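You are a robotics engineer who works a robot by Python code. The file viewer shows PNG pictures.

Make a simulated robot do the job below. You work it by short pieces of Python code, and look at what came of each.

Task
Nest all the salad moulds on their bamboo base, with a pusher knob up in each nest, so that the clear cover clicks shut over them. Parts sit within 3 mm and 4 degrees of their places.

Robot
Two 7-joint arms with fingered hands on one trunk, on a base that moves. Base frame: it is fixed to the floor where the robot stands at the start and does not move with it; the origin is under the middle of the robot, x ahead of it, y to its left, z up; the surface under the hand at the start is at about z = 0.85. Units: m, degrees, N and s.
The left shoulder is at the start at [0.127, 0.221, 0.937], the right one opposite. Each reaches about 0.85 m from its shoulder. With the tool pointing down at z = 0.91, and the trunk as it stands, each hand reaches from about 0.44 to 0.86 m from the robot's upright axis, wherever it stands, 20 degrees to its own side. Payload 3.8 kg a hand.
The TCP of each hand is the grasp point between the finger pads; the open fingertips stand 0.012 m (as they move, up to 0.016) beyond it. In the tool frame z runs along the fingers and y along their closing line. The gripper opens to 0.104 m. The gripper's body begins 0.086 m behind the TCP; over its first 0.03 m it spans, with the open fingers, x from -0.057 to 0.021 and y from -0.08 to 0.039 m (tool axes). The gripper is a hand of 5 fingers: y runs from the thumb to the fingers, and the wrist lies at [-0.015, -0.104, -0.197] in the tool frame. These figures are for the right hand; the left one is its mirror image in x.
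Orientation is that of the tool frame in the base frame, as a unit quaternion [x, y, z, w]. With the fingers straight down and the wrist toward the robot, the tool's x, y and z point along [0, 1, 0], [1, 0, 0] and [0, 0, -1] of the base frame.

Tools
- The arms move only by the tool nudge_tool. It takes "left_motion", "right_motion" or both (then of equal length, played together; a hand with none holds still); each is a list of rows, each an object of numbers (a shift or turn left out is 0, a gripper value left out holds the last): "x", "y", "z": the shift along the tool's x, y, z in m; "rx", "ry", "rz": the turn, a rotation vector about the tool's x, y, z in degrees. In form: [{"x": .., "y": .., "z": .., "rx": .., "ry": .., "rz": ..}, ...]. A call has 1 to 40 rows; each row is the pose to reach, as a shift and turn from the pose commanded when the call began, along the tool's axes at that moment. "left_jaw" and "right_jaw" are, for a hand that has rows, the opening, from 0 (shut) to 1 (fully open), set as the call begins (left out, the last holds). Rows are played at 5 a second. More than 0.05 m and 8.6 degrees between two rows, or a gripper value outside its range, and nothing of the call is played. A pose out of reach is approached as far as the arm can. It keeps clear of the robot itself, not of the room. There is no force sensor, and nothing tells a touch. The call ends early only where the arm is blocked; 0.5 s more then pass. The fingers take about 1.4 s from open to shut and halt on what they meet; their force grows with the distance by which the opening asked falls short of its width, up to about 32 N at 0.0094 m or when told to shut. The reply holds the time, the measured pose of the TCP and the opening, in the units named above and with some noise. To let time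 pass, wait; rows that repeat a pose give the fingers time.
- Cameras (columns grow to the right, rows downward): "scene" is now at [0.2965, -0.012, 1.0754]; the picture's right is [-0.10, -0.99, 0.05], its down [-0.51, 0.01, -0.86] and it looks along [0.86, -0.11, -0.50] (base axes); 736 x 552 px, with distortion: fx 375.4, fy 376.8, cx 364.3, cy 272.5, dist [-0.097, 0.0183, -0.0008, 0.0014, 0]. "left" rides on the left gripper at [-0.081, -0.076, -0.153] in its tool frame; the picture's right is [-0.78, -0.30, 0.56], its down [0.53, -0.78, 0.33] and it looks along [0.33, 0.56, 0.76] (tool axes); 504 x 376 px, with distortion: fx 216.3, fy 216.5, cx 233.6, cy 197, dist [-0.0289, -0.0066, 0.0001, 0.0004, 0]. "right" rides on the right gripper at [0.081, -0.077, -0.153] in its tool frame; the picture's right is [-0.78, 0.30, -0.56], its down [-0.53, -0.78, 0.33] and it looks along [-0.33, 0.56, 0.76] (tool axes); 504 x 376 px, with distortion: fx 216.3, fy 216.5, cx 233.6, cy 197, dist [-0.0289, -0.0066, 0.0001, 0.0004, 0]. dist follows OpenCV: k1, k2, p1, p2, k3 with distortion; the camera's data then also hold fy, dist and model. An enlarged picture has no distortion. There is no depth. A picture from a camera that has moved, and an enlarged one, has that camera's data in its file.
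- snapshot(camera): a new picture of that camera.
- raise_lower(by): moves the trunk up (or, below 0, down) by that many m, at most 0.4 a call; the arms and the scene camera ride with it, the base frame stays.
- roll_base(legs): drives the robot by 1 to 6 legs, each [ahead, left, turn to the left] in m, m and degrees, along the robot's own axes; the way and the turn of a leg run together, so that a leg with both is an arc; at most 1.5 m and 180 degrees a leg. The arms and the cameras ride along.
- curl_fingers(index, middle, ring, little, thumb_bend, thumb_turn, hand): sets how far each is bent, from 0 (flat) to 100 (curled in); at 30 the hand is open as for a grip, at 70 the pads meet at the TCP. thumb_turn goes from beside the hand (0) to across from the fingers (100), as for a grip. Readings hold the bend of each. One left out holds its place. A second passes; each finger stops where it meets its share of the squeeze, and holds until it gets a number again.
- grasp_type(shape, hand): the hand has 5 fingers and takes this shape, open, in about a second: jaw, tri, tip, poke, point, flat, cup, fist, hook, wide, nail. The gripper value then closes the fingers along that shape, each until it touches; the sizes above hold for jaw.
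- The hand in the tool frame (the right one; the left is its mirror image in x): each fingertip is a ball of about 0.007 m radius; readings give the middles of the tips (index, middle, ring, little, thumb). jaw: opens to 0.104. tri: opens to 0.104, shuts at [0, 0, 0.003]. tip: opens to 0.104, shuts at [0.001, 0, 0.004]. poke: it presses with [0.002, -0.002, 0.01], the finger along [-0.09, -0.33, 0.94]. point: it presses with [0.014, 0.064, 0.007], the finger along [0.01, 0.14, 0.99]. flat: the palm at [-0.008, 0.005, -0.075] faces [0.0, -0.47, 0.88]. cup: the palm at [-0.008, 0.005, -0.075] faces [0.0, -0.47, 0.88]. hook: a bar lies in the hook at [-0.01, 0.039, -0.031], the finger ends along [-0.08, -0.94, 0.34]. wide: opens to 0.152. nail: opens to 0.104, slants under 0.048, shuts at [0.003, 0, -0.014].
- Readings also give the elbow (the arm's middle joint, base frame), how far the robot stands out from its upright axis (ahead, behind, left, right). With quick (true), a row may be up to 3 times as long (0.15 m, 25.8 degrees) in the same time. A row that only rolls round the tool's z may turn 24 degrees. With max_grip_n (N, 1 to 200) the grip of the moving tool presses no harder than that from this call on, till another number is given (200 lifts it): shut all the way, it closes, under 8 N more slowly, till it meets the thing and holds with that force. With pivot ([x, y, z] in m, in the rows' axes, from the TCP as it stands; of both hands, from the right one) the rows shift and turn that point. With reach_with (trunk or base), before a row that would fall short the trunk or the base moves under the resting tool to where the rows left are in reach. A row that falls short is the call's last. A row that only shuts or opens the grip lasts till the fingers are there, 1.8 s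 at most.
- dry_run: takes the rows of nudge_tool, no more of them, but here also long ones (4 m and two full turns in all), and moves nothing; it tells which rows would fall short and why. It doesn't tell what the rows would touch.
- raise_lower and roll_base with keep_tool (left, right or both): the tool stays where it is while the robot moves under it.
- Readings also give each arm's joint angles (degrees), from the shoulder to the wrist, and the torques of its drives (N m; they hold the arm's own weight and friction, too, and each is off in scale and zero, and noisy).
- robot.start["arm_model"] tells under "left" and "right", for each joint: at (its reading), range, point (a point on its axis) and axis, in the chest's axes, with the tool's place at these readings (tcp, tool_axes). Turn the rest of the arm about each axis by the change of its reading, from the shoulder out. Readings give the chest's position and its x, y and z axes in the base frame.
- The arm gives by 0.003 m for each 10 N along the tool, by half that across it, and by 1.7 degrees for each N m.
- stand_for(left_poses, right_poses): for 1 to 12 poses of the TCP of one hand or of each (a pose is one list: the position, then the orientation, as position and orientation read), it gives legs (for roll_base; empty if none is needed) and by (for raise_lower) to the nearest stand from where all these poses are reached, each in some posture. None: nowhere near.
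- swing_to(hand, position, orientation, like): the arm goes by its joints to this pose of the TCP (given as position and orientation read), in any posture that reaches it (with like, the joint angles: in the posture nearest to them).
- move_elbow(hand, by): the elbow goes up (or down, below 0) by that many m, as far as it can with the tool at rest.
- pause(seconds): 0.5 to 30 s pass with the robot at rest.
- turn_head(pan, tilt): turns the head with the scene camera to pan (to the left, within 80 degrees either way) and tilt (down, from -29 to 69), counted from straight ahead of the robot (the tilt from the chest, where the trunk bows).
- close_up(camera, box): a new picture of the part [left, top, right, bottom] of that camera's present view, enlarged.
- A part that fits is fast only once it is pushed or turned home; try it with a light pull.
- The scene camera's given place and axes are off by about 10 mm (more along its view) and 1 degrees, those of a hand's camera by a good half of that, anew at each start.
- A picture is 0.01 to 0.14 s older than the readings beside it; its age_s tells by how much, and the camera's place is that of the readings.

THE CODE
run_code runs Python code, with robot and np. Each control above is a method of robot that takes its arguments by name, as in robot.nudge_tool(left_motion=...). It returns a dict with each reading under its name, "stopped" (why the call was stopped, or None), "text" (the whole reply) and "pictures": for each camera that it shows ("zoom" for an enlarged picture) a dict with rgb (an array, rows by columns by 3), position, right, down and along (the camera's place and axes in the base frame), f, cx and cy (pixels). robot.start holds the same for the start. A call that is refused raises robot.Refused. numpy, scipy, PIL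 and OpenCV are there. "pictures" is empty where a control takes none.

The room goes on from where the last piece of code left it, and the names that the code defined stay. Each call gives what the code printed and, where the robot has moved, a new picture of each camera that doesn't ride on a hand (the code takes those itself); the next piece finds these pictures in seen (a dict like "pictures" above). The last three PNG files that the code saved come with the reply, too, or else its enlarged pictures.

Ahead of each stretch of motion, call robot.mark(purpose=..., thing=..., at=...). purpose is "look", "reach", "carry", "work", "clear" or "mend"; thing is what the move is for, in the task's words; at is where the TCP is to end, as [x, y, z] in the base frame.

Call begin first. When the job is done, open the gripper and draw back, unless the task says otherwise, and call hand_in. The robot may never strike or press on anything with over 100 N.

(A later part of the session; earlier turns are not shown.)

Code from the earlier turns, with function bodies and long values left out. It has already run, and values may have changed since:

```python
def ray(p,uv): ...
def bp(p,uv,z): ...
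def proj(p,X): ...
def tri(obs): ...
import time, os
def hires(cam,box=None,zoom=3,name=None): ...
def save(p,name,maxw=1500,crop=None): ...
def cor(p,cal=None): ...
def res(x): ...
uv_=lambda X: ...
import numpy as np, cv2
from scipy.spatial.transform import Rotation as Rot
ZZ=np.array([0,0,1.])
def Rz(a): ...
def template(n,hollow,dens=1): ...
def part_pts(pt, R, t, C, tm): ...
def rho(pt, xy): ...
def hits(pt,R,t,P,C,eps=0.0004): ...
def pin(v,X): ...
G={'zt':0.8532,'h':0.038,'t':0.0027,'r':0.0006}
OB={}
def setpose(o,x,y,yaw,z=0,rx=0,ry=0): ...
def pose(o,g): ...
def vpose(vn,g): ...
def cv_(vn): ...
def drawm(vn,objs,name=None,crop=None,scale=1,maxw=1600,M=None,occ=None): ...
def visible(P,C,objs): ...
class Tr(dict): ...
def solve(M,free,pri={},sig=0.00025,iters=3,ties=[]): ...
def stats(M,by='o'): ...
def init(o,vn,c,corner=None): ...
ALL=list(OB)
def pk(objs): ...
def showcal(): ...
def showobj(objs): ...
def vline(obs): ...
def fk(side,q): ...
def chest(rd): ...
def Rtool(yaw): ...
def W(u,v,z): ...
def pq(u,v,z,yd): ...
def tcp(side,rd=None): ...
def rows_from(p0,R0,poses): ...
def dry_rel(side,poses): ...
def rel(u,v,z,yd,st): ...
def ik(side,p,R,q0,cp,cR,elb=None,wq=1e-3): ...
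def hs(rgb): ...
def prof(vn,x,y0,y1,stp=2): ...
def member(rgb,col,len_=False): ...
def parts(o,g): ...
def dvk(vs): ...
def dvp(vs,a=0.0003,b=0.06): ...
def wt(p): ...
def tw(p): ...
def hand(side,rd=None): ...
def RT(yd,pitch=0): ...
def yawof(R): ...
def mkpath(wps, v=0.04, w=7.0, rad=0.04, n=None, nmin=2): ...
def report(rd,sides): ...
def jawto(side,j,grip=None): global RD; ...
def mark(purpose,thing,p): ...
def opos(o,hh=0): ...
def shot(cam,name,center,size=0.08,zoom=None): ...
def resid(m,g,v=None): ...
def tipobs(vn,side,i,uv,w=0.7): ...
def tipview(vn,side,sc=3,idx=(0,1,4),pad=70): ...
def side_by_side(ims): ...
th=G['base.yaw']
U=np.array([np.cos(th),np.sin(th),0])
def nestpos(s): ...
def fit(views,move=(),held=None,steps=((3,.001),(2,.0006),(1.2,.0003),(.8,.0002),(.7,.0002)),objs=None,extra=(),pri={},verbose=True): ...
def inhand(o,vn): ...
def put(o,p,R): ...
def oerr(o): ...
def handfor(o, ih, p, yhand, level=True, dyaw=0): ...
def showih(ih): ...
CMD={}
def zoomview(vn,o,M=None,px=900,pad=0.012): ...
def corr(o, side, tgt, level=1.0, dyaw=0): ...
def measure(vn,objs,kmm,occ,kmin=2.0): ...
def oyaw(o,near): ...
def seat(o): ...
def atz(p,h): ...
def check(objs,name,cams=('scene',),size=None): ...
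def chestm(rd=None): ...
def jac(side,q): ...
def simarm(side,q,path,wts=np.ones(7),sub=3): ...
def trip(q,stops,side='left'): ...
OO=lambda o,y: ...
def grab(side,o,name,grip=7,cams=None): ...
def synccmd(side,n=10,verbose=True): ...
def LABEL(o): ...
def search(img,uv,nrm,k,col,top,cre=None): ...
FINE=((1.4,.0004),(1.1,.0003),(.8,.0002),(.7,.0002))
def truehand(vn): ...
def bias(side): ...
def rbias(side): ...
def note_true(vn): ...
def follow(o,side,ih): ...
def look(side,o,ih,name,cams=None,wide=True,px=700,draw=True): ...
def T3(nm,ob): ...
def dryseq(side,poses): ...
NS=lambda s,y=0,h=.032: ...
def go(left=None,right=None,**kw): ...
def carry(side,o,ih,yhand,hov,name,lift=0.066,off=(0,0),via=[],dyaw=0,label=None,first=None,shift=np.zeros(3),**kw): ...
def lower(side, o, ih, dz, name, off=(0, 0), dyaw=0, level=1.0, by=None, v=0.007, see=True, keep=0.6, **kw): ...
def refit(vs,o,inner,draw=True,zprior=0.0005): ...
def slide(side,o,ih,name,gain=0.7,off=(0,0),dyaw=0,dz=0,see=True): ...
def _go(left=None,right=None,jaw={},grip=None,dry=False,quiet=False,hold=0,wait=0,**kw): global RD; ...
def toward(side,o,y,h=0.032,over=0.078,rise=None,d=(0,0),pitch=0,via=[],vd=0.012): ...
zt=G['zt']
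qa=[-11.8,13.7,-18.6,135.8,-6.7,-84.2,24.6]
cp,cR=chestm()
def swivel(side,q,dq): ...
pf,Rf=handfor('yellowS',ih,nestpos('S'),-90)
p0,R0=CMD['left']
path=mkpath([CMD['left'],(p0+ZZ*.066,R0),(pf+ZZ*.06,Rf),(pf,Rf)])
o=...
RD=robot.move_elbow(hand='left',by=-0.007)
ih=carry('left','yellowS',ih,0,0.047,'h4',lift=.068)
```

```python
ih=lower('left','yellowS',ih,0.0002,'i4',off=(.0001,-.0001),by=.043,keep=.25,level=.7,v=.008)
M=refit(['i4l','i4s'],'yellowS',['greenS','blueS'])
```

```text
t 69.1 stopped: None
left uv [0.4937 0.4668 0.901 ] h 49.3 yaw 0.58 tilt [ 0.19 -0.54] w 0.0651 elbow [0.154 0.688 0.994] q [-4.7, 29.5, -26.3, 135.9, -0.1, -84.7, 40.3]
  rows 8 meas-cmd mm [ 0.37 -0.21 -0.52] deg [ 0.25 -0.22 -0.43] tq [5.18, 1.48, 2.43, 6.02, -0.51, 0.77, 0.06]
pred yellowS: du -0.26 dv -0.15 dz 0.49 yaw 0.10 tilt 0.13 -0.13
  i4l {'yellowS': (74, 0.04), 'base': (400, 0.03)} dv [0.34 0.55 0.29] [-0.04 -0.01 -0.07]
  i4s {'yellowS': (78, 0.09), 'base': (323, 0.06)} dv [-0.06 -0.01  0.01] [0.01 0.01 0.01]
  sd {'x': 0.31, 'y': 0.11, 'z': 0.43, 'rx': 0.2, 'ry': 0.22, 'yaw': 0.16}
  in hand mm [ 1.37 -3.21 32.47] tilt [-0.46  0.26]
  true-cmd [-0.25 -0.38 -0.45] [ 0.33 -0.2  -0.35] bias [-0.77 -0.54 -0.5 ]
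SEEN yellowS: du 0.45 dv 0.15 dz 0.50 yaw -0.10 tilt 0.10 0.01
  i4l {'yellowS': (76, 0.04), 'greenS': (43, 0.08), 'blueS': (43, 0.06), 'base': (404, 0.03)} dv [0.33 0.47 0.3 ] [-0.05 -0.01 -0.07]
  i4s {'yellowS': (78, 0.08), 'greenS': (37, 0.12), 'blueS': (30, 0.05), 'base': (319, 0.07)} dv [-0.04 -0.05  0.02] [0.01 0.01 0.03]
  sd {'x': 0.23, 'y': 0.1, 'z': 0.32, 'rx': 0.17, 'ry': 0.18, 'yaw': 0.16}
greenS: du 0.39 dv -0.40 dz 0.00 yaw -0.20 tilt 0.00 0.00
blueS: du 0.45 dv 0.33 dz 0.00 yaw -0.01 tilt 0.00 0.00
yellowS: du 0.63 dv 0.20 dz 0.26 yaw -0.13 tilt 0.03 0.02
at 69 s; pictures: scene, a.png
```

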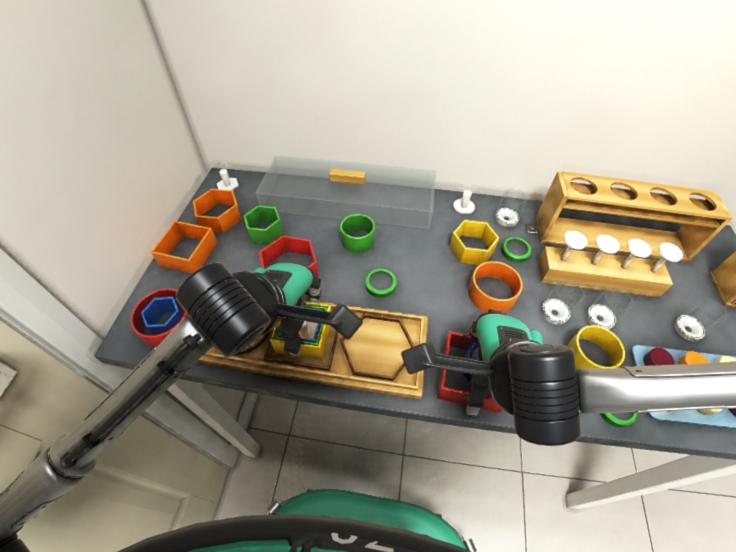

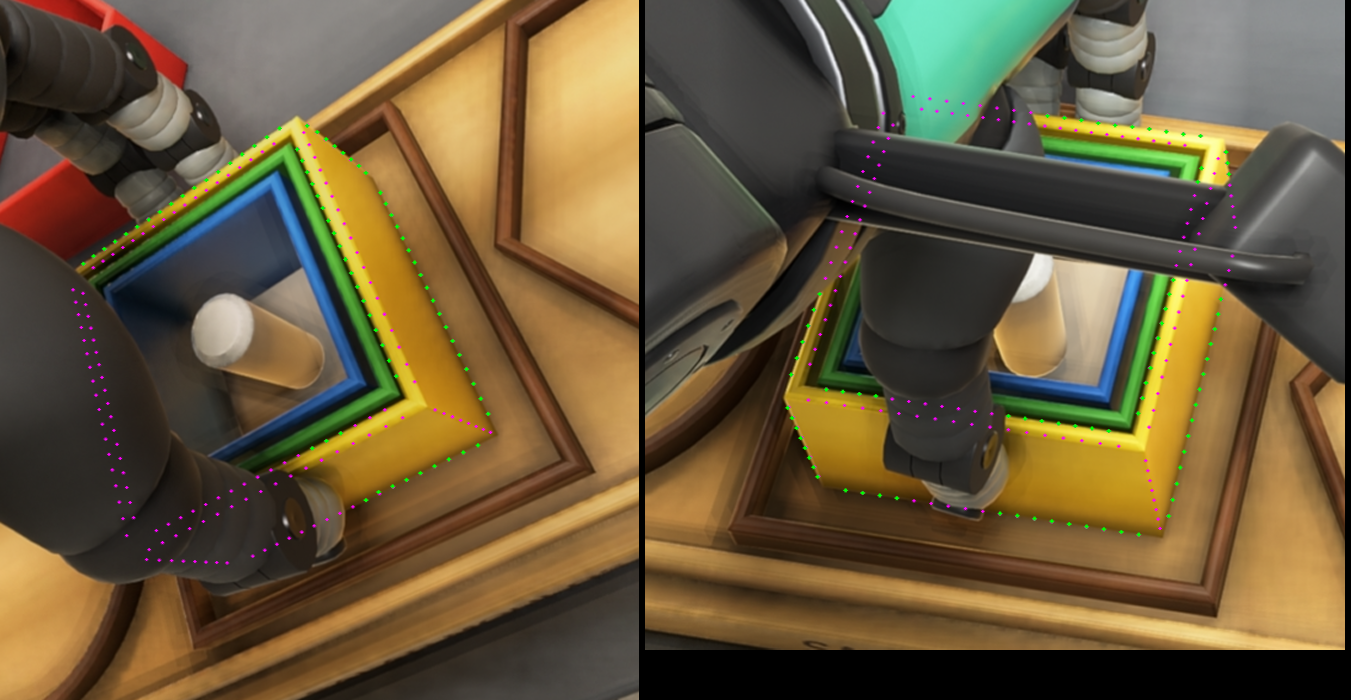

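```python
seat('yellowS')
wp=toward('left','orangeS',oyaw('orangeS',90),rise=.088,over=.08)
path=mkpath([CMD['left']]+wp,rad=.018)
o=simarm('left',RD['left_joint angles'],path,sub=2);print(np.array([a[1] for a in o])[::2],o[-1][0].round(0))
pf=nestpos('S')+ZZ*.032;o2=simarm('left',o[-1][0],mkpath([wp[-1][:2],(wp[-1][0]+ZZ*.066,wp[-1][1]),(pf+ZZ*.06,RT(0)),(pf,RT(0))]),sub=2);print(np.array([a[1] for a in o2])[::3])
pr_=opos('redR',.032)
for yy in(0,30,50):
    o3=simarm('left',o2[-1][0],mkpath([(pf,RT(0)),(pf+ZZ*.04,RT(0)),(pr_+ZZ*.05,RT(yy)),(pr_,RT(yy))]),sub=2);print(yy,o3[-1],max(a[1][1] for a in o3),max(a[0][3] for a in o3))
```

```text
[[0.155  0.6866 0.9951]
 [0.1669 0.6856 0.9949]
 [0.1705 0.6804 0.9925]
 [0.1778 0.6735 0.9899]
 [0.1924 0.6655 0.9881]
 [0.2136 0.6578 0.9887]
 [0.2402 0.6514 0.9934]
 [0.2711 0.6468 1.0036]
 [0.29   0.6423 1.0115]
 [0.2887 0.6425 1.0109]
 [0.2831 0.6399 1.007 ]] [  23.   17.   -3.   89.  -20. -104.   78.]
[[0.2836 0.6401 1.0074]
 [0.2822 0.6465 1.0089]
 [0.2395 0.6541 0.9942]
 [0.2051 0.6631 0.9891]
 [0.184  0.673  0.9902]
 [0.1693 0.6844 0.9944]
 [0.1479 0.687  0.9955]]
0 (array([-34.1151,  38.584 ,  22.5064, 129.0991,  36.9598, -60.3393,  11.7852]), array([0.0491, 0.7481, 1.0638])) 0.7561557438983543 142.60188571455697
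30 (array([-26.9903,  31.1496,  13.2664, 132.8318,   9.3382, -75.996 ,  43.4348]), array([0.0623, 0.7138, 1.029 ])) 0.7240356530922406 142.80187493160486
50 (array([-19.5822,  26.4494,   6.5236, 131.4954,  -4.4406, -89.6901,  59.0716]), array([0.0877, 0.6896, 1.0057])) 0.7002569700281985 142.31578495137188
at 69 s; pictures: none, as the robot has not moved
```

```python
mark('reach',LABEL('orangeS'),opos('orangeS',.032))
go(left=wp,jaw={'left':.89},wait=2,rad=.018)
M,vs=check(['yellowS','greenS','blueS'],'c4');save(zoomview(vs[0],'yellowS',M,500),'b')
def elbow_to(side,vt):
    global RD
    cp,cR=chestm();q=RD[side+'_joint angles'];e0=uv_(cR@fk(side,q)[2][3]+cp)
    best=None
    for dq in (1.,-1.):
        for qq,e in swivel(side,q,dq):
            if e[2]<e0[2] and abs(e[1]-vt)<.004 and (best is None or abs(e[1]-vt)<abs(best[1]-vt)): best=e
    print('elbow',e0,'->',best)
    RD=robot.move_elbow(hand=side,by=float(best[2]-e0[2]-0.002));report(RD,[side])
elbow_to('left',0.585)
shot('left','L9',opos('orangeS',0.02),[.08,.08,.025]);_=drawm('L9',ALL,'a',scale=.8)
```

```text
t 75.4 stopped: None
left uv [0.6266 0.7297 0.8816] h 29.9 yaw 84.46 tilt [-0.18 -0.37] w 0.0926 elbow [0.281 0.636 1.007] q [22.4, 16.5, -2.2, 89.1, -20.6, -103.2, 76.7]
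  rows 22 meas-cmd mm [ 0.1   1.76 -2.59] deg [-0.18  0.02 -0.09] tq [12.04, 3.95, 1.97, 6.44, -0.71, 0.35, 0.03]
  c4s {'yellowS': (123, 0.04), 'greenS': (66, 0.06), 'blueS': (76, 0.03), 'base': (609, 0.03)} dv [-0.03  0.38  0.07] [ 0.05  0.01 -0.  ]
yellowS: du 0.68 dv 0.01 dz 0.00 yaw 0.04 tilt 0.00 0.00
greenS: du 0.27 dv -0.50 dz 0.00 yaw 0.11 tilt 0.00 0.00
blueS: du 0.31 dv 0.35 dz 0.00 yaw 0.14 tilt 0.00 0.00
elbow [0.2805 0.6351 1.0046] -> [0.2863 0.5856 0.996 ]
t 76.1 stopped: None
left uv [0.6268 0.7295 0.8821] h 30.4 yaw 84.46 tilt [-0.05 -0.47] w 0.0926 elbow [0.282 0.619 0.999] q [22.4, 12.9, 1.2, 89.2, -24.9, -101.9, 73.5]
at 76 s; pictures: scene, b.png, a.png
```

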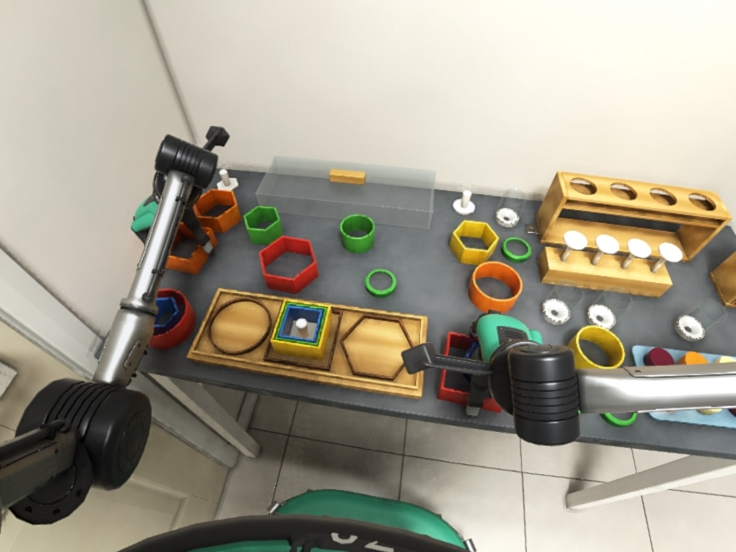

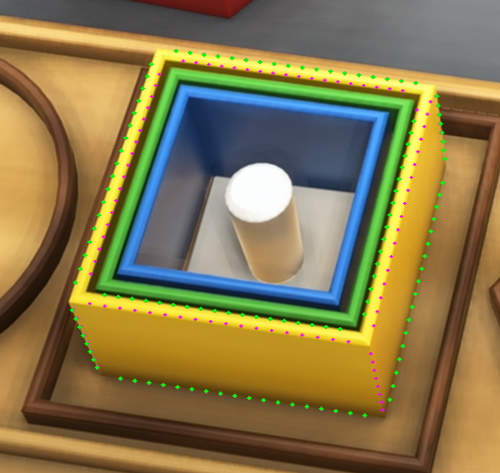

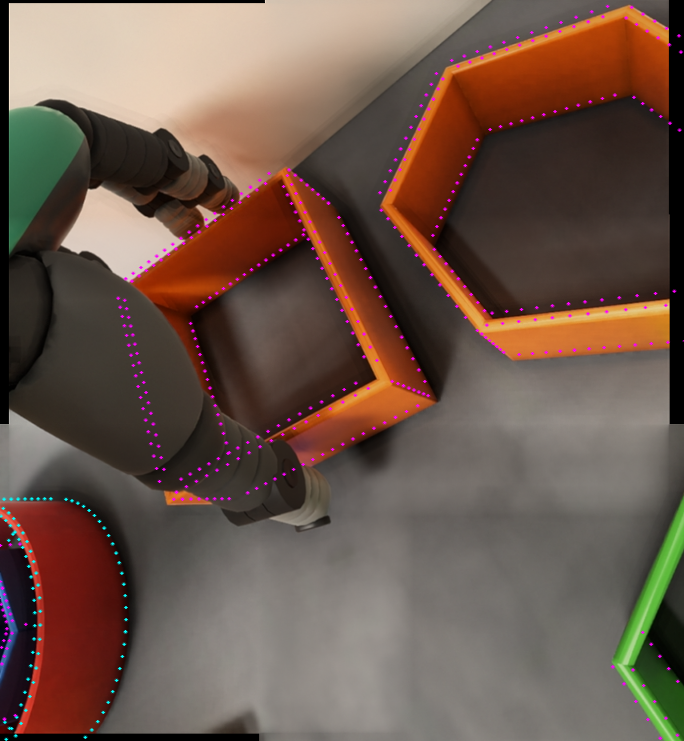

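```python
ih=grab('left','orangeS','g5');note_true('g5l');os.replace('a.png','b.png')
assert np.linalg.norm(ih[0][:2])<.007 and abs(ih[0][2]-.032)<.004
ih=carry('left','orangeS',ih,0,0.047,'h5',lift=.068)
```

```text
t 77.6 stopped: None
left uv [0.6266 0.7297 0.882 ] h 30.3 yaw 84.46 tilt [-0.05 -0.47] w 0.0786 elbow [0.282 0.619 0.999] q [22.4, 12.9, 1.1, 89.2, -24.9, -101.9, 73.6]
  tips [[-0.0087, 0.0462, 0.0056], [0.0086, 0.0458, 0.005], [0.0003, -0.0439, 0.003]] [40.0, 40.0, 98.0, 99.0, 41.0, 99.0]
  g5l {'orangeS': (82, 0.06)} dv [-0.78 -1.21  0.67] [-0.01 -0.14 -0.06]
  g5s {'orangeS': (60, 0.08), 'base': (9, 0.04)} dv [ 0.01 -0.17 -0.16] [-0.    0.01 -0.  ]
  sd {'x': 0.15, 'y': 0.15, 'z': 0.19, 'rx': 0.19, 'ry': 0.18, 'yaw': 0.16}
  in hand mm [ 0.37  0.78 31.  ] tilt [ 0.31 -0.33]
orangeS [0.8567 0.4375 0.8517] [0.6262 0.7302] -5.63
orangeS: du 136.75 dv 262.69 dz -16.41 yaw -5.56 tilt -0.26 0.01
  true-cmd [ 0.06  1.6  -1.51] [-0.11 -0.07 -0.1 ] bias [-0.77 -0.15 -0.67]
t 81.9 stopped: None
left uv [0.4899 0.4689 0.9447] h 93.0 yaw 0.48 tilt [-0.35  0.09] w 0.0786 elbow [0.154 0.646 0.978] q [-4.0, 20.9, -22.0, 140.8, -1.8, -94.2, 30.8]
  rows 20 meas-cmd mm [ 0.24  1.75 -2.06] deg [-0.08 -0.12  0.27] tq [5.17, 1.0, 2.3, 6.57, -0.36, 0.85, 0.06]
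pred orangeS: du 0.00 dv 0.00 dz 47.00 yaw 0.00 tilt 0.00 0.00
  h5l {'orangeS': (100, 0.07), 'base': (455, 0.03)} dv [ 0.22 -0.25 -0.64] [ 0.09 -0.02 -0.05]
  h5s {'orangeS': (79, 0.09), 'base': (473, 0.04)} dv [-0.    0.02  0.22] [0.01 0.01 0.01]
  sd {'x': 0.26, 'y': 0.09, 'z': 0.35, 'rx': 0.16, 'ry': 0.16, 'yaw': 0.14}
  in hand mm [ 0.76  0.9  31.13] tilt [-0.54 -0.41]
  true-cmd [-1.14  0.32 -2.13] [ 0.04 -0.21  0.2 ] bias [-0.76 -0.08 -0.98]
SEEN orangeS: du -0.22 dv 0.81 dz 45.42 yaw 0.38 tilt -0.15 -0.76
at 82 s; pictures: scene, b.png, a.png
```

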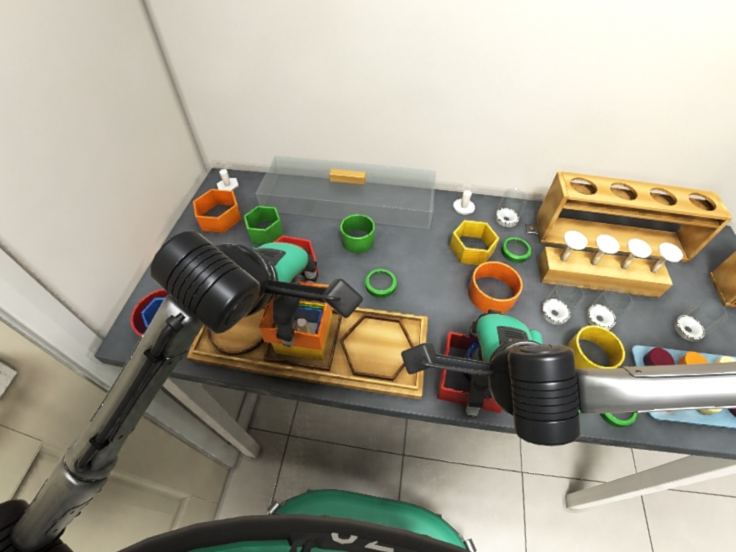

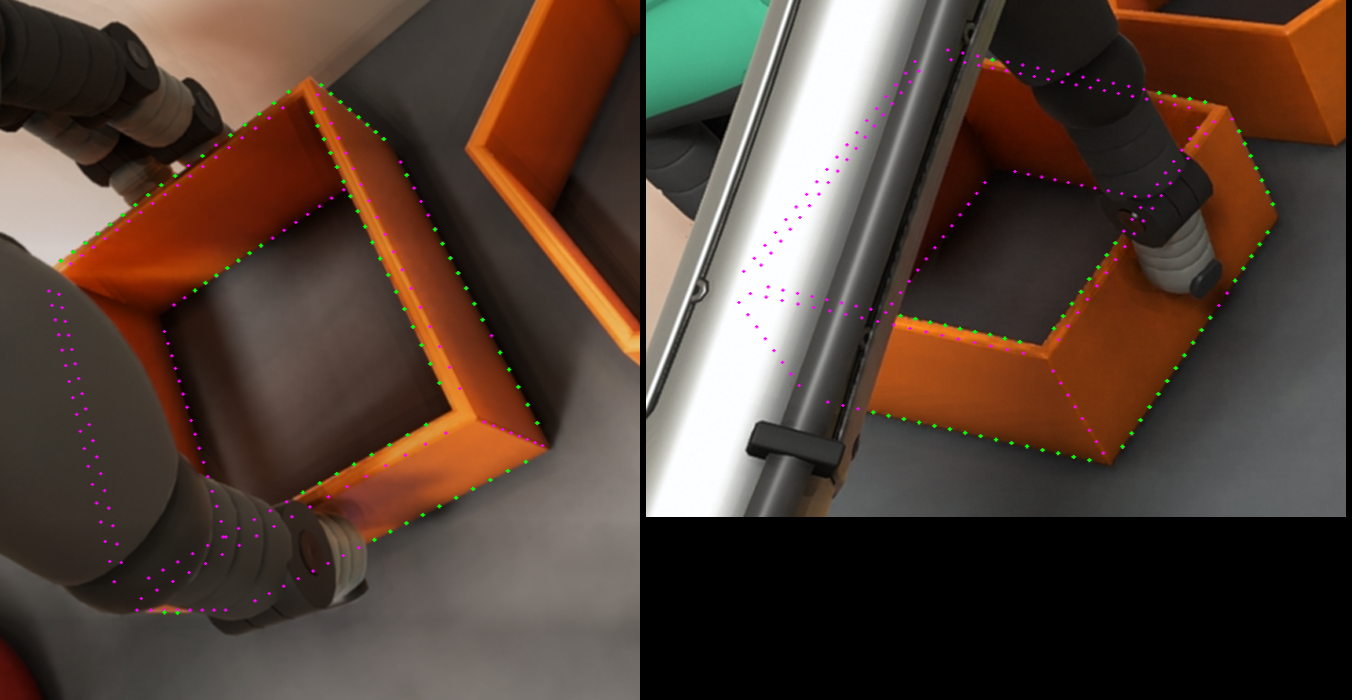

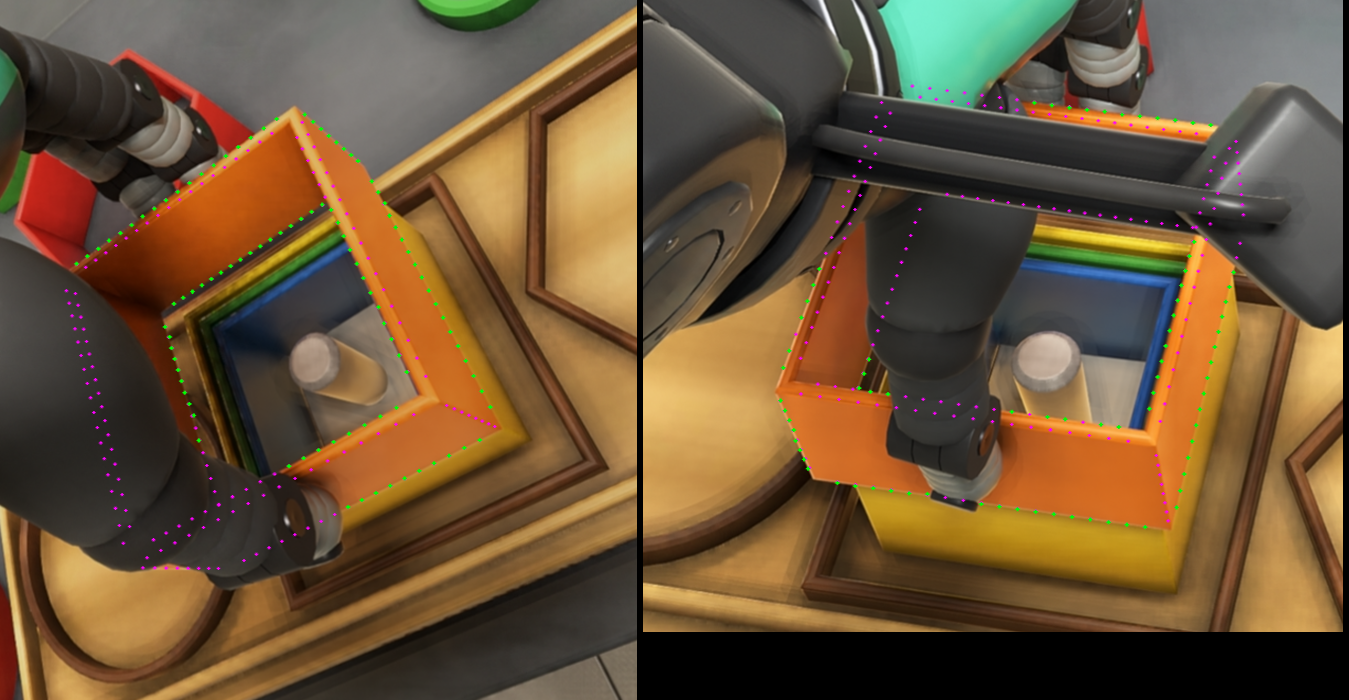

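```python
ih=lower('left','orangeS',ih,0.0003,'i5',off=(.0003,0),by=.043,keep=.4,level=.9,v=.008)
M=refit(['i5l','i5s'],'orangeS',['yellowS','greenS'])
```

```text
t 83.8 stopped: None
left uv [0.4896 0.4677 0.9006] h 48.9 yaw -0.25 tilt [-0.26 -0.38] w 0.0786 elbow [0.13  0.657 0.982] q [-9.2, 22.4, -22.1, 136.2, -2.9, -84.1, 31.9]
  rows 8 meas-cmd mm [-0.39  0.74 -0.37] deg [ 0.12 -0.35 -0.08] tq [4.75, 1.01, 1.9, 6.74, -0.27, 0.57, 0.02]
pred orangeS: du 0.43 dv -0.10 dz 0.76 yaw -0.33 tilt 0.04 -0.15
  i5l {'orangeS': (68, 0.04), 'base': (388, 0.03)} dv [0.39 0.46 0.55] [-0.03 -0.05 -0.11]
  i5s {'orangeS': (66, 0.08), 'base': (298, 0.06)} dv [ 0.14 -0.07 -0.11] [ 0.01 -0.    0.  ]
  sd {'x': 0.33, 'y': 0.12, 'z': 0.43, 'rx': 0.25, 'ry': 0.21, 'yaw': 0.16}
  in hand mm [ 0.68  0.48 30.52] tilt [-0.46 -0.11]
  true-cmd [-1.13 -0.09 -1.64] [ 0.21 -0.39 -0.21] bias [-0.69 -0.   -1.24]
SEEN orangeS: du -0.23 dv -0.13 dz 0.72 yaw -0.21 tilt 0.11 -0.18
  i5l {'yellowS': (32, 0.04), 'greenS': (44, 0.03), 'orangeS': (67, 0.03), 'base': (391, 0.03)} dv [0.3  0.4  0.54] [-0.04 -0.03 -0.11]
  i5s {'yellowS': (30, 0.04), 'greenS': (31, 0.06), 'orangeS': (66, 0.14), 'base': (297, 0.05)} dv [ 0.14 -0.13 -0.16] [ 0.   -0.    0.02]
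  sd {'x': 0.23, 'y': 0.11, 'z': 0.31, 'rx': 0.21, 'ry': 0.17, 'yaw': 0.16}
yellowS: du 0.78 dv 0.12 dz 0.00 yaw -0.06 tilt 0.00 0.00
greenS: du 0.35 dv -0.43 dz 0.00 yaw -0.06 tilt 0.00 0.00
orangeS: du 0.14 dv -0.08 dz 0.29 yaw -0.31 tilt -0.04 -0.06
at 84 s; pictures: scene, a.png
```

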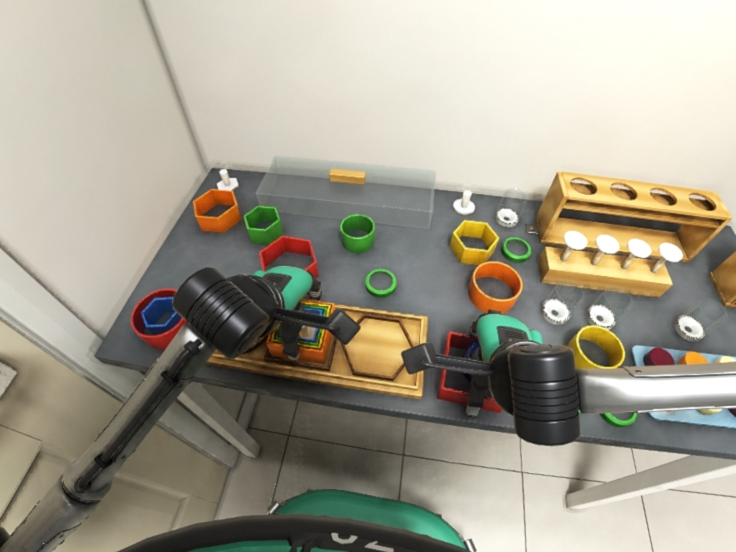

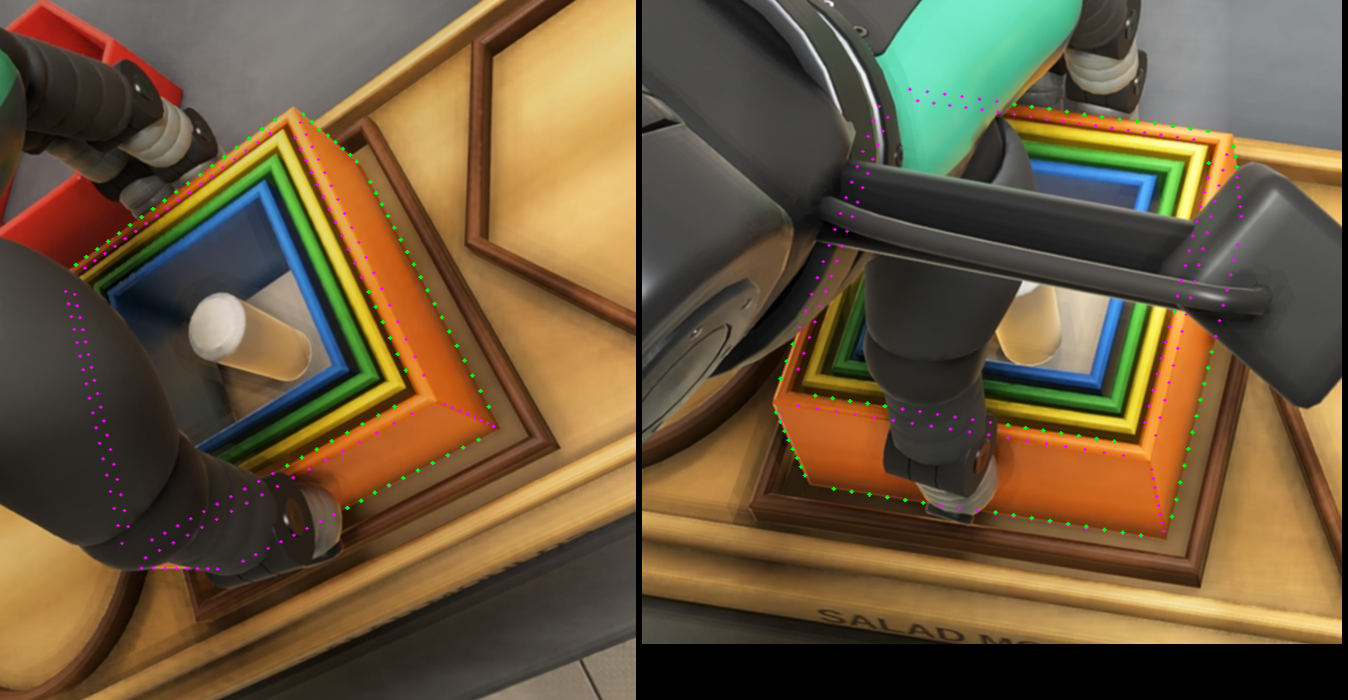

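```python
seat('orangeS')
mark('reach',LABEL('redS'),CMD['right'][0])
ih=grab('right','redS','g6');note_true('g6r')
M=fit(['g6r','g6s'],move=['blueR'],held='redS',steps=((3,.001),(2,.0006))+FINE);ih=inhand('redS','g6r')
R_,t_=pose('redS',G);dd=R_.T@(opos('blueR')-t_);print('blue in red',dd*1000,'gaps',(0.041-0.026-abs(dd[:2]))*1000,np.degrees(G['redS.yaw']-th))
park=(W(.655,.69,zt+.105),RT(25))
p0,R0=CMD['left'];wl=[(atz(p0,.088),R0,.014),park]
o=simarm('left',RD['left_joint angles'],mkpath([CMD['left']]+wl,rad=.018),sub=2);print(o[-1],max(a[1][1] for a in o))
```

```text
t 84.9 stopped: None
right uv [0.4682 0.2181 0.8837] h 32.0 yaw -5.30 tilt [0. 0.] w 0.0925 elbow [ 0.351 -0.093  1.201] q [80.9, 49.2, -117.3, 134.9, -159.7, 79.5, -72.8]
  tips [[0.0088, 0.0552, 0.0046], [-0.0088, 0.0481, 0.0043], [-0.0002, -0.0562, 0.0025]] [32.0, 39.0, 95.0, 96.0, 33.0, 98.0]
  g6r {'redS': (83, 0.04), 'base': (221, 0.05)} dv [ 0.26  0.5  -0.01] [ 0.   -0.02 -0.05]
  g6s {'redS': (73, 0.05), 'base': (41, 0.07)} dv [0.04 0.01 0.04] [ 0.02 -0.01  0.01]
  sd {'x': 0.16, 'y': 0.18, 'z': 0.36, 'rx': 0.18, 'ry': 0.17, 'yaw': 0.11}
  in hand mm [-1.68 -3.52 31.97] tilt [-0.09  0.13]
redS [0.5134 0.0243 0.8518] [0.4656 0.2175] -3.55
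redS: du -23.85 dv -249.98 dz -16.27 yaw -3.48 tilt 0.06 -0.02
  true-cmd [-0.89  1.68 -0.63] [-0.15 -0.08 -0.07] bias [ 0.48  0.65 -0.41]
  g6r {'redS': (83, 0.04), 'blueR': (6, 0.11), 'base': (221, 0.05)} dv [0.27 0.45 0.04] [-0.01 -0.03 -0.06]
  g6s {'redS': (73, 0.05), 'blueR': (9, 0.14), 'base': (41, 0.06)} dv [0.03 0.01 0.06] [ 0.02 -0.01  0.01]
  sd {'x': 0.16, 'y': 0.18, 'z': 0.35, 'rx': 0.18, 'ry': 0.17, 'yaw': 0.11}
blue in red [ 21.3685 -12.5069  -0.0545] gaps [-6.3685  2.4931] -3.5504237342799696
(array([ 18.1184,  25.3626,   1.8527, 105.1974,   9.4283, -87.4803,  26.9497]), array([0.2574, 0.6796, 1.0124])) 0.6795640234054477
at 85 s; pictures: scene, a.png
```

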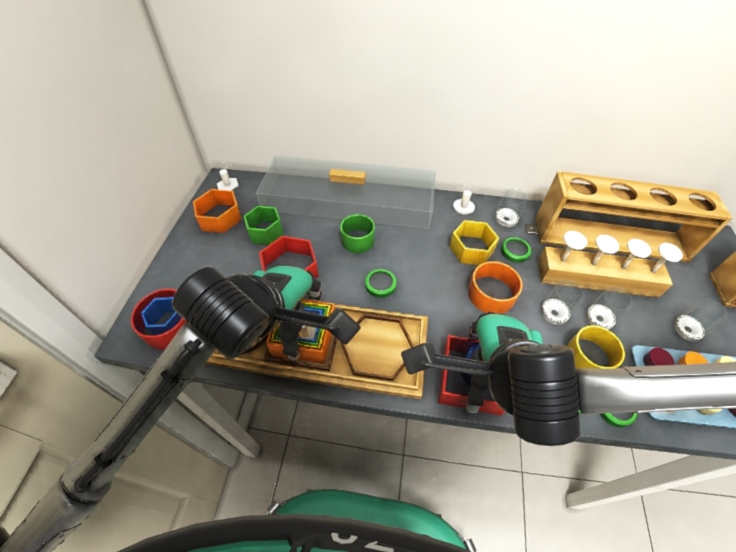

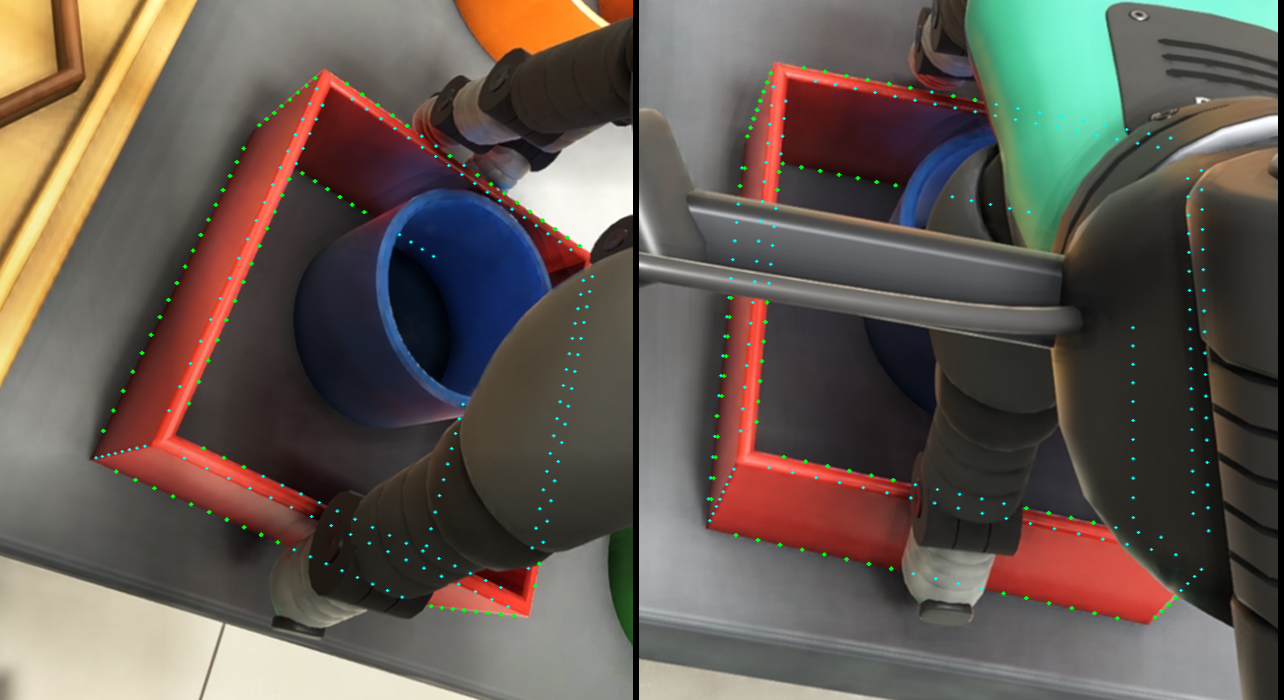

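```python
print(RD['text'])
G['blueR.x']-=0.006*U[0];G['blueR.y']-=0.006*U[1]
M=fit(['g6r','g6s'],move=['blueR'],held='redS',steps=((4,.002),(3,.001),(2,.0006))+FINE);ih=inhand('redS','g6r')
R_,t_=pose('redS',G);dd=R_.T@(opos('blueR')-t_);print('blue in red',dd*1000,'gaps',(0.041-0.026-abs(dd[:2]))*1000)
p,R=CMD['right'];shot('right','R7',p+R@[0,.048,0],[.022,.022,.02],zoom=6)
im=tipview('R7','right',3,idx=(0,1),pad=110);im2=tipview('R6','right',3,idx=(0,1),pad=70)
_=save(side_by_side([np.clip(im*1.5,0,255).astype(np.uint8),np.clip(im2*1.5,0,255).astype(np.uint8)]),'a',2000)
```

```text
time: 84.9
left_position: [0.631, 0.2466, 0.9007]
left_orientation: [0.832, 0.555, -0.005, 0.0]
left_width: 0.0781
left_shape: tri
left_bend: [40.0, 40.0, 100.0, 100.0, 41.0, 99.0]
left_fingertips: [[-0.0087, 0.0462, 0.0056], [0.0086, 0.0458, 0.005], [0.0245, -0.0047, -0.0653], [0.0373, -0.006, -0.0696], [0.0003, -0.0439, 0.003]]
left_joint angles: [-9.2, 22.4, -22.1, 136.2, -2.9, -84.2, 31.9]
left_joint torques: [4.63, 0.78, 1.95, 6.74, -0.44, 0.79, 0.05]
left_elbow: [0.3702, 0.5584, 0.9822]
right_position: [0.5163, 0.0239, 0.8837]
right_orientation: [0.856, 0.518, 0.0, 0.0]
right_width: 0.0925
right_shape: tri
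right_bend: [32.0, 39.0, 95.0, 96.0, 33.0, 98.0]
right_fingertips: [[0.0088, 0.0552, 0.0046], [-0.0088, 0.0481, 0.0043], [-0.0249, -0.0066, -0.055], [-0.0364, -0.008, -0.0617], [-0.0002, -0.0562, 0.0025]]
right_joint angles: [80.9, 49.2, -117.3, 134.9, -159.7, 79.5, -72.8]
right_joint torques: [10.73, 1.58, 6.31, 2.0, -0.66, 0.05, 0.01]
right_elbow: [0.289, -0.219, 1.2014]
right joints allow a turn about the tool's z of: [290.0, -70.0]
trunk travel left (down, up): [-0.33, 0.126]
robot x, y, heading: [0.2475, 0.2625, -23.1]
stands out: [0.429, 0.391, 0.385, 0.489]
chest position: [0.2317, 0.2671, 1.2597]
chest axes: [[0.9176, -0.3951, -0.0437], [0.3955, 0.9185, 0.0], [0.0402, -0.0173, 0.999]]
head pan, tilt: [10.0, 49.9]
  g6r {'redS': (83, 0.03), 'blueR': (43, 0.04), 'base': (221, 0.04)} dv [0.24 0.51 0.12] [ 0.   -0.03 -0.05]
  g6s {'redS': (73, 0.05), 'blueR': (25, 0.09), 'base': (41, 0.07)} dv [ 0.01 -0.01  0.06] [ 0.02 -0.   -0.  ]
  sd {'x': 0.16, 'y': 0.17, 'z': 0.33, 'rx': 0.18, 'ry': 0.17, 'yaw': 0.11}
blue in red [14.0414 -9.8712  0.0251] gaps [0.9586 5.1288]
R7 origin 97 71 pred [[207.1, 181.1], [274.0, 268.6]]
R6 origin 491 179 pred [[561.2, 249.9], [603.2, 275.9]]
at 85 s; pictures: a.png
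```

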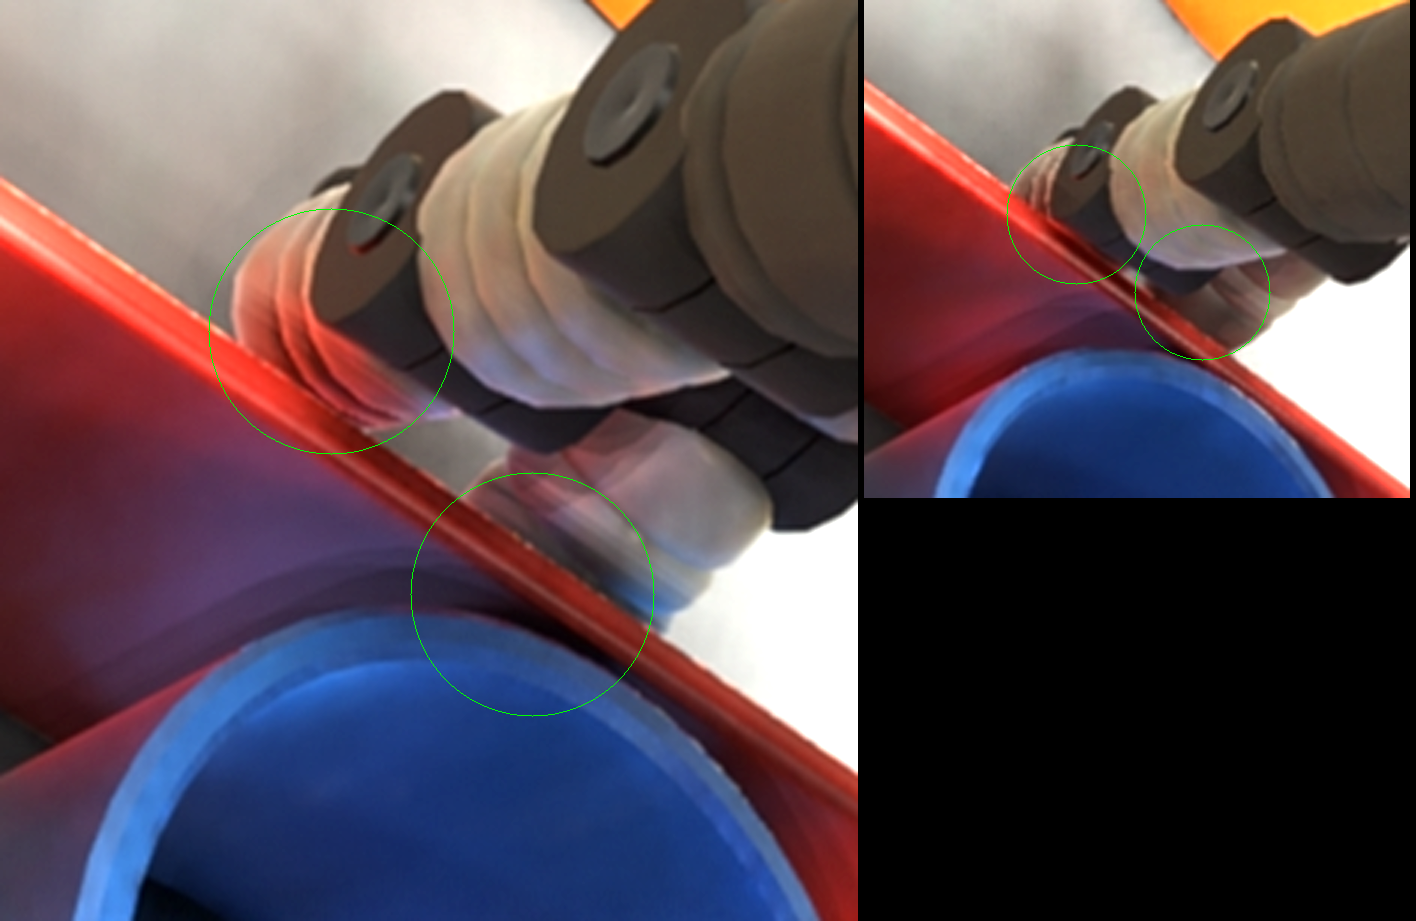

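```python
jawto('right',0,grip=9)
shot('right','g6r',opos('redS',0.02),[.09,.09,.025]);shot('scene','g6s',opos('redS',0.02),[.075,.075,.02])
M=fit(['g6r','g6s'],move=['blueR'],held='redS',steps=((4,.002),(3,.001),(2,.0006))+FINE);ih=inhand('redS','g6r');showih(ih);print(oerr('redS'))
R_,t_=pose('redS',G);dd=R_.T@(opos('blueR')-t_);print('blue in red',dd*1000,'gaps',(0.041-0.026-abs(dd[:2]))*1000)
_=save(zoomview('g6r','redS',M,800),'a')
```

```text
t 85.6 stopped: None
right uv [0.4686 0.2182 0.884 ] h 32.3 yaw -5.30 tilt [0.16 0.02] w 0.0911 elbow [ 0.351 -0.093  1.201] q [80.9, 49.2, -117.3, 134.9, -159.8, 79.5, -72.8]
  tips [[0.0077, 0.0512, 0.0049], [-0.0093, 0.0474, 0.0044], [-0.0002, -0.0521, 0.0026]] [34.0, 39.0, 99.0, 100.0, 34.0, 98.0]
  g6r {'redS': (83, 0.04), 'blueR': (51, 0.04), 'base': (203, 0.04)} dv [0.18 0.46 0.1 ] [-0.01 -0.02 -0.06]
  g6s {'redS': (69, 0.05), 'blueR': (22, 0.03), 'base': (41, 0.06)} dv [ 0.04 -0.02  0.01] [0.01 0.   0.  ]
  sd {'x': 0.17, 'y': 0.18, 'z': 0.35, 'rx': 0.18, 'ry': 0.17, 'yaw': 0.12}
  in hand mm [-1.68 -3.05 32.16] tilt [-0.07  0.51]
redS: du -22.90 dv -249.97 dz -16.24 yaw -3.53 tilt 0.31 -0.04
blue in red [13.1886 -9.9128 -0.0757] gaps [1.8114 5.0872]
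at 86 s; pictures: scene, a.png
```

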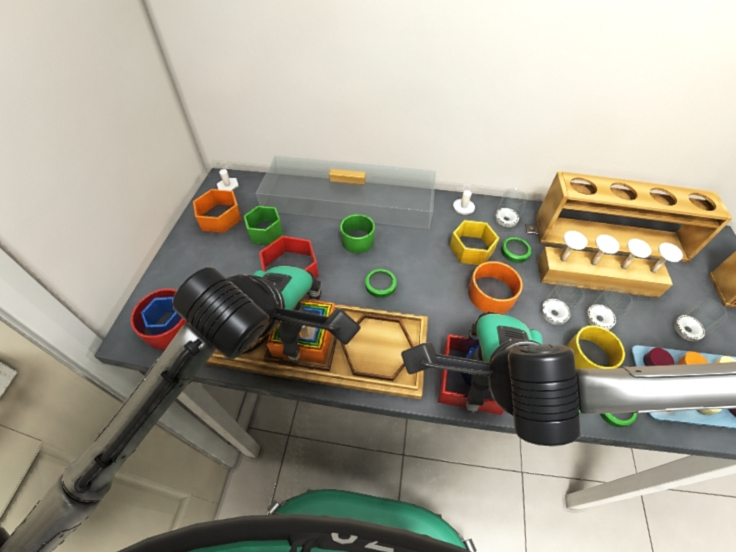

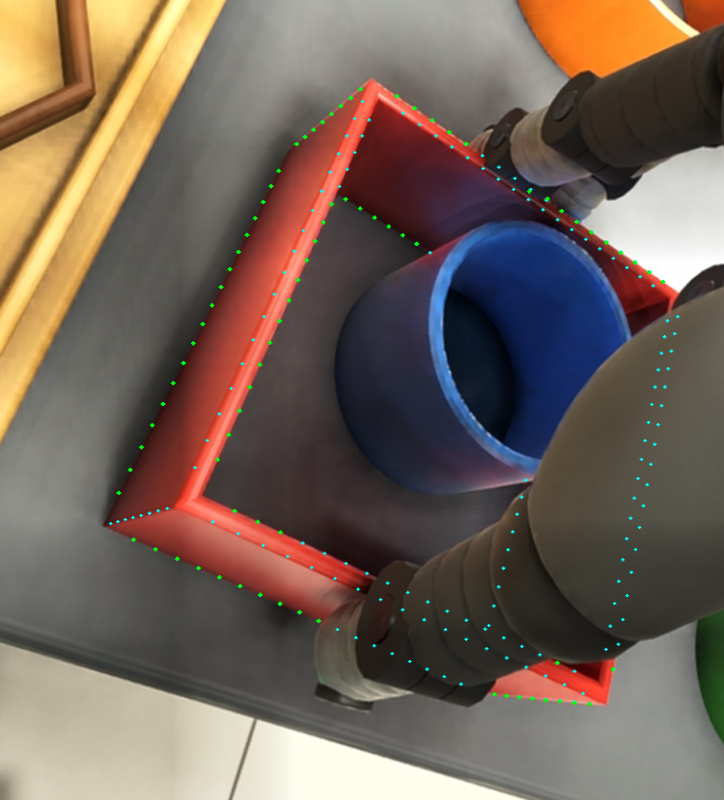

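```python
p,R=CMD['right'];shot('right','R7',p+R@[0,.048,0],[.022,.022,.02],zoom=6);shot('scene','S10',p+R@[0.01,.048,0],[.025,.025,.02],zoom=6)
im=tipview('R7','right',3,idx=(0,1),pad=110);im2=tipview('S10','right',5,idx=(0,1),pad=70)
_=save(side_by_side([np.clip(im*1.5,0,255).astype(np.uint8),np.clip(im2*1.5,0,255).astype(np.uint8)]),'a',2000)
print(np.degrees(np.arctan2(ih[1][0,0],ih[1][1,0])))
```

```text
R7 origin 94 89 pred [[204.4, 199.4], [275.0, 270.1]]
S10 origin 286 205 pred [[356.6, 275.2], [425.0, 302.6]]
1.669349360587418
at 86 s; pictures: a.png
```

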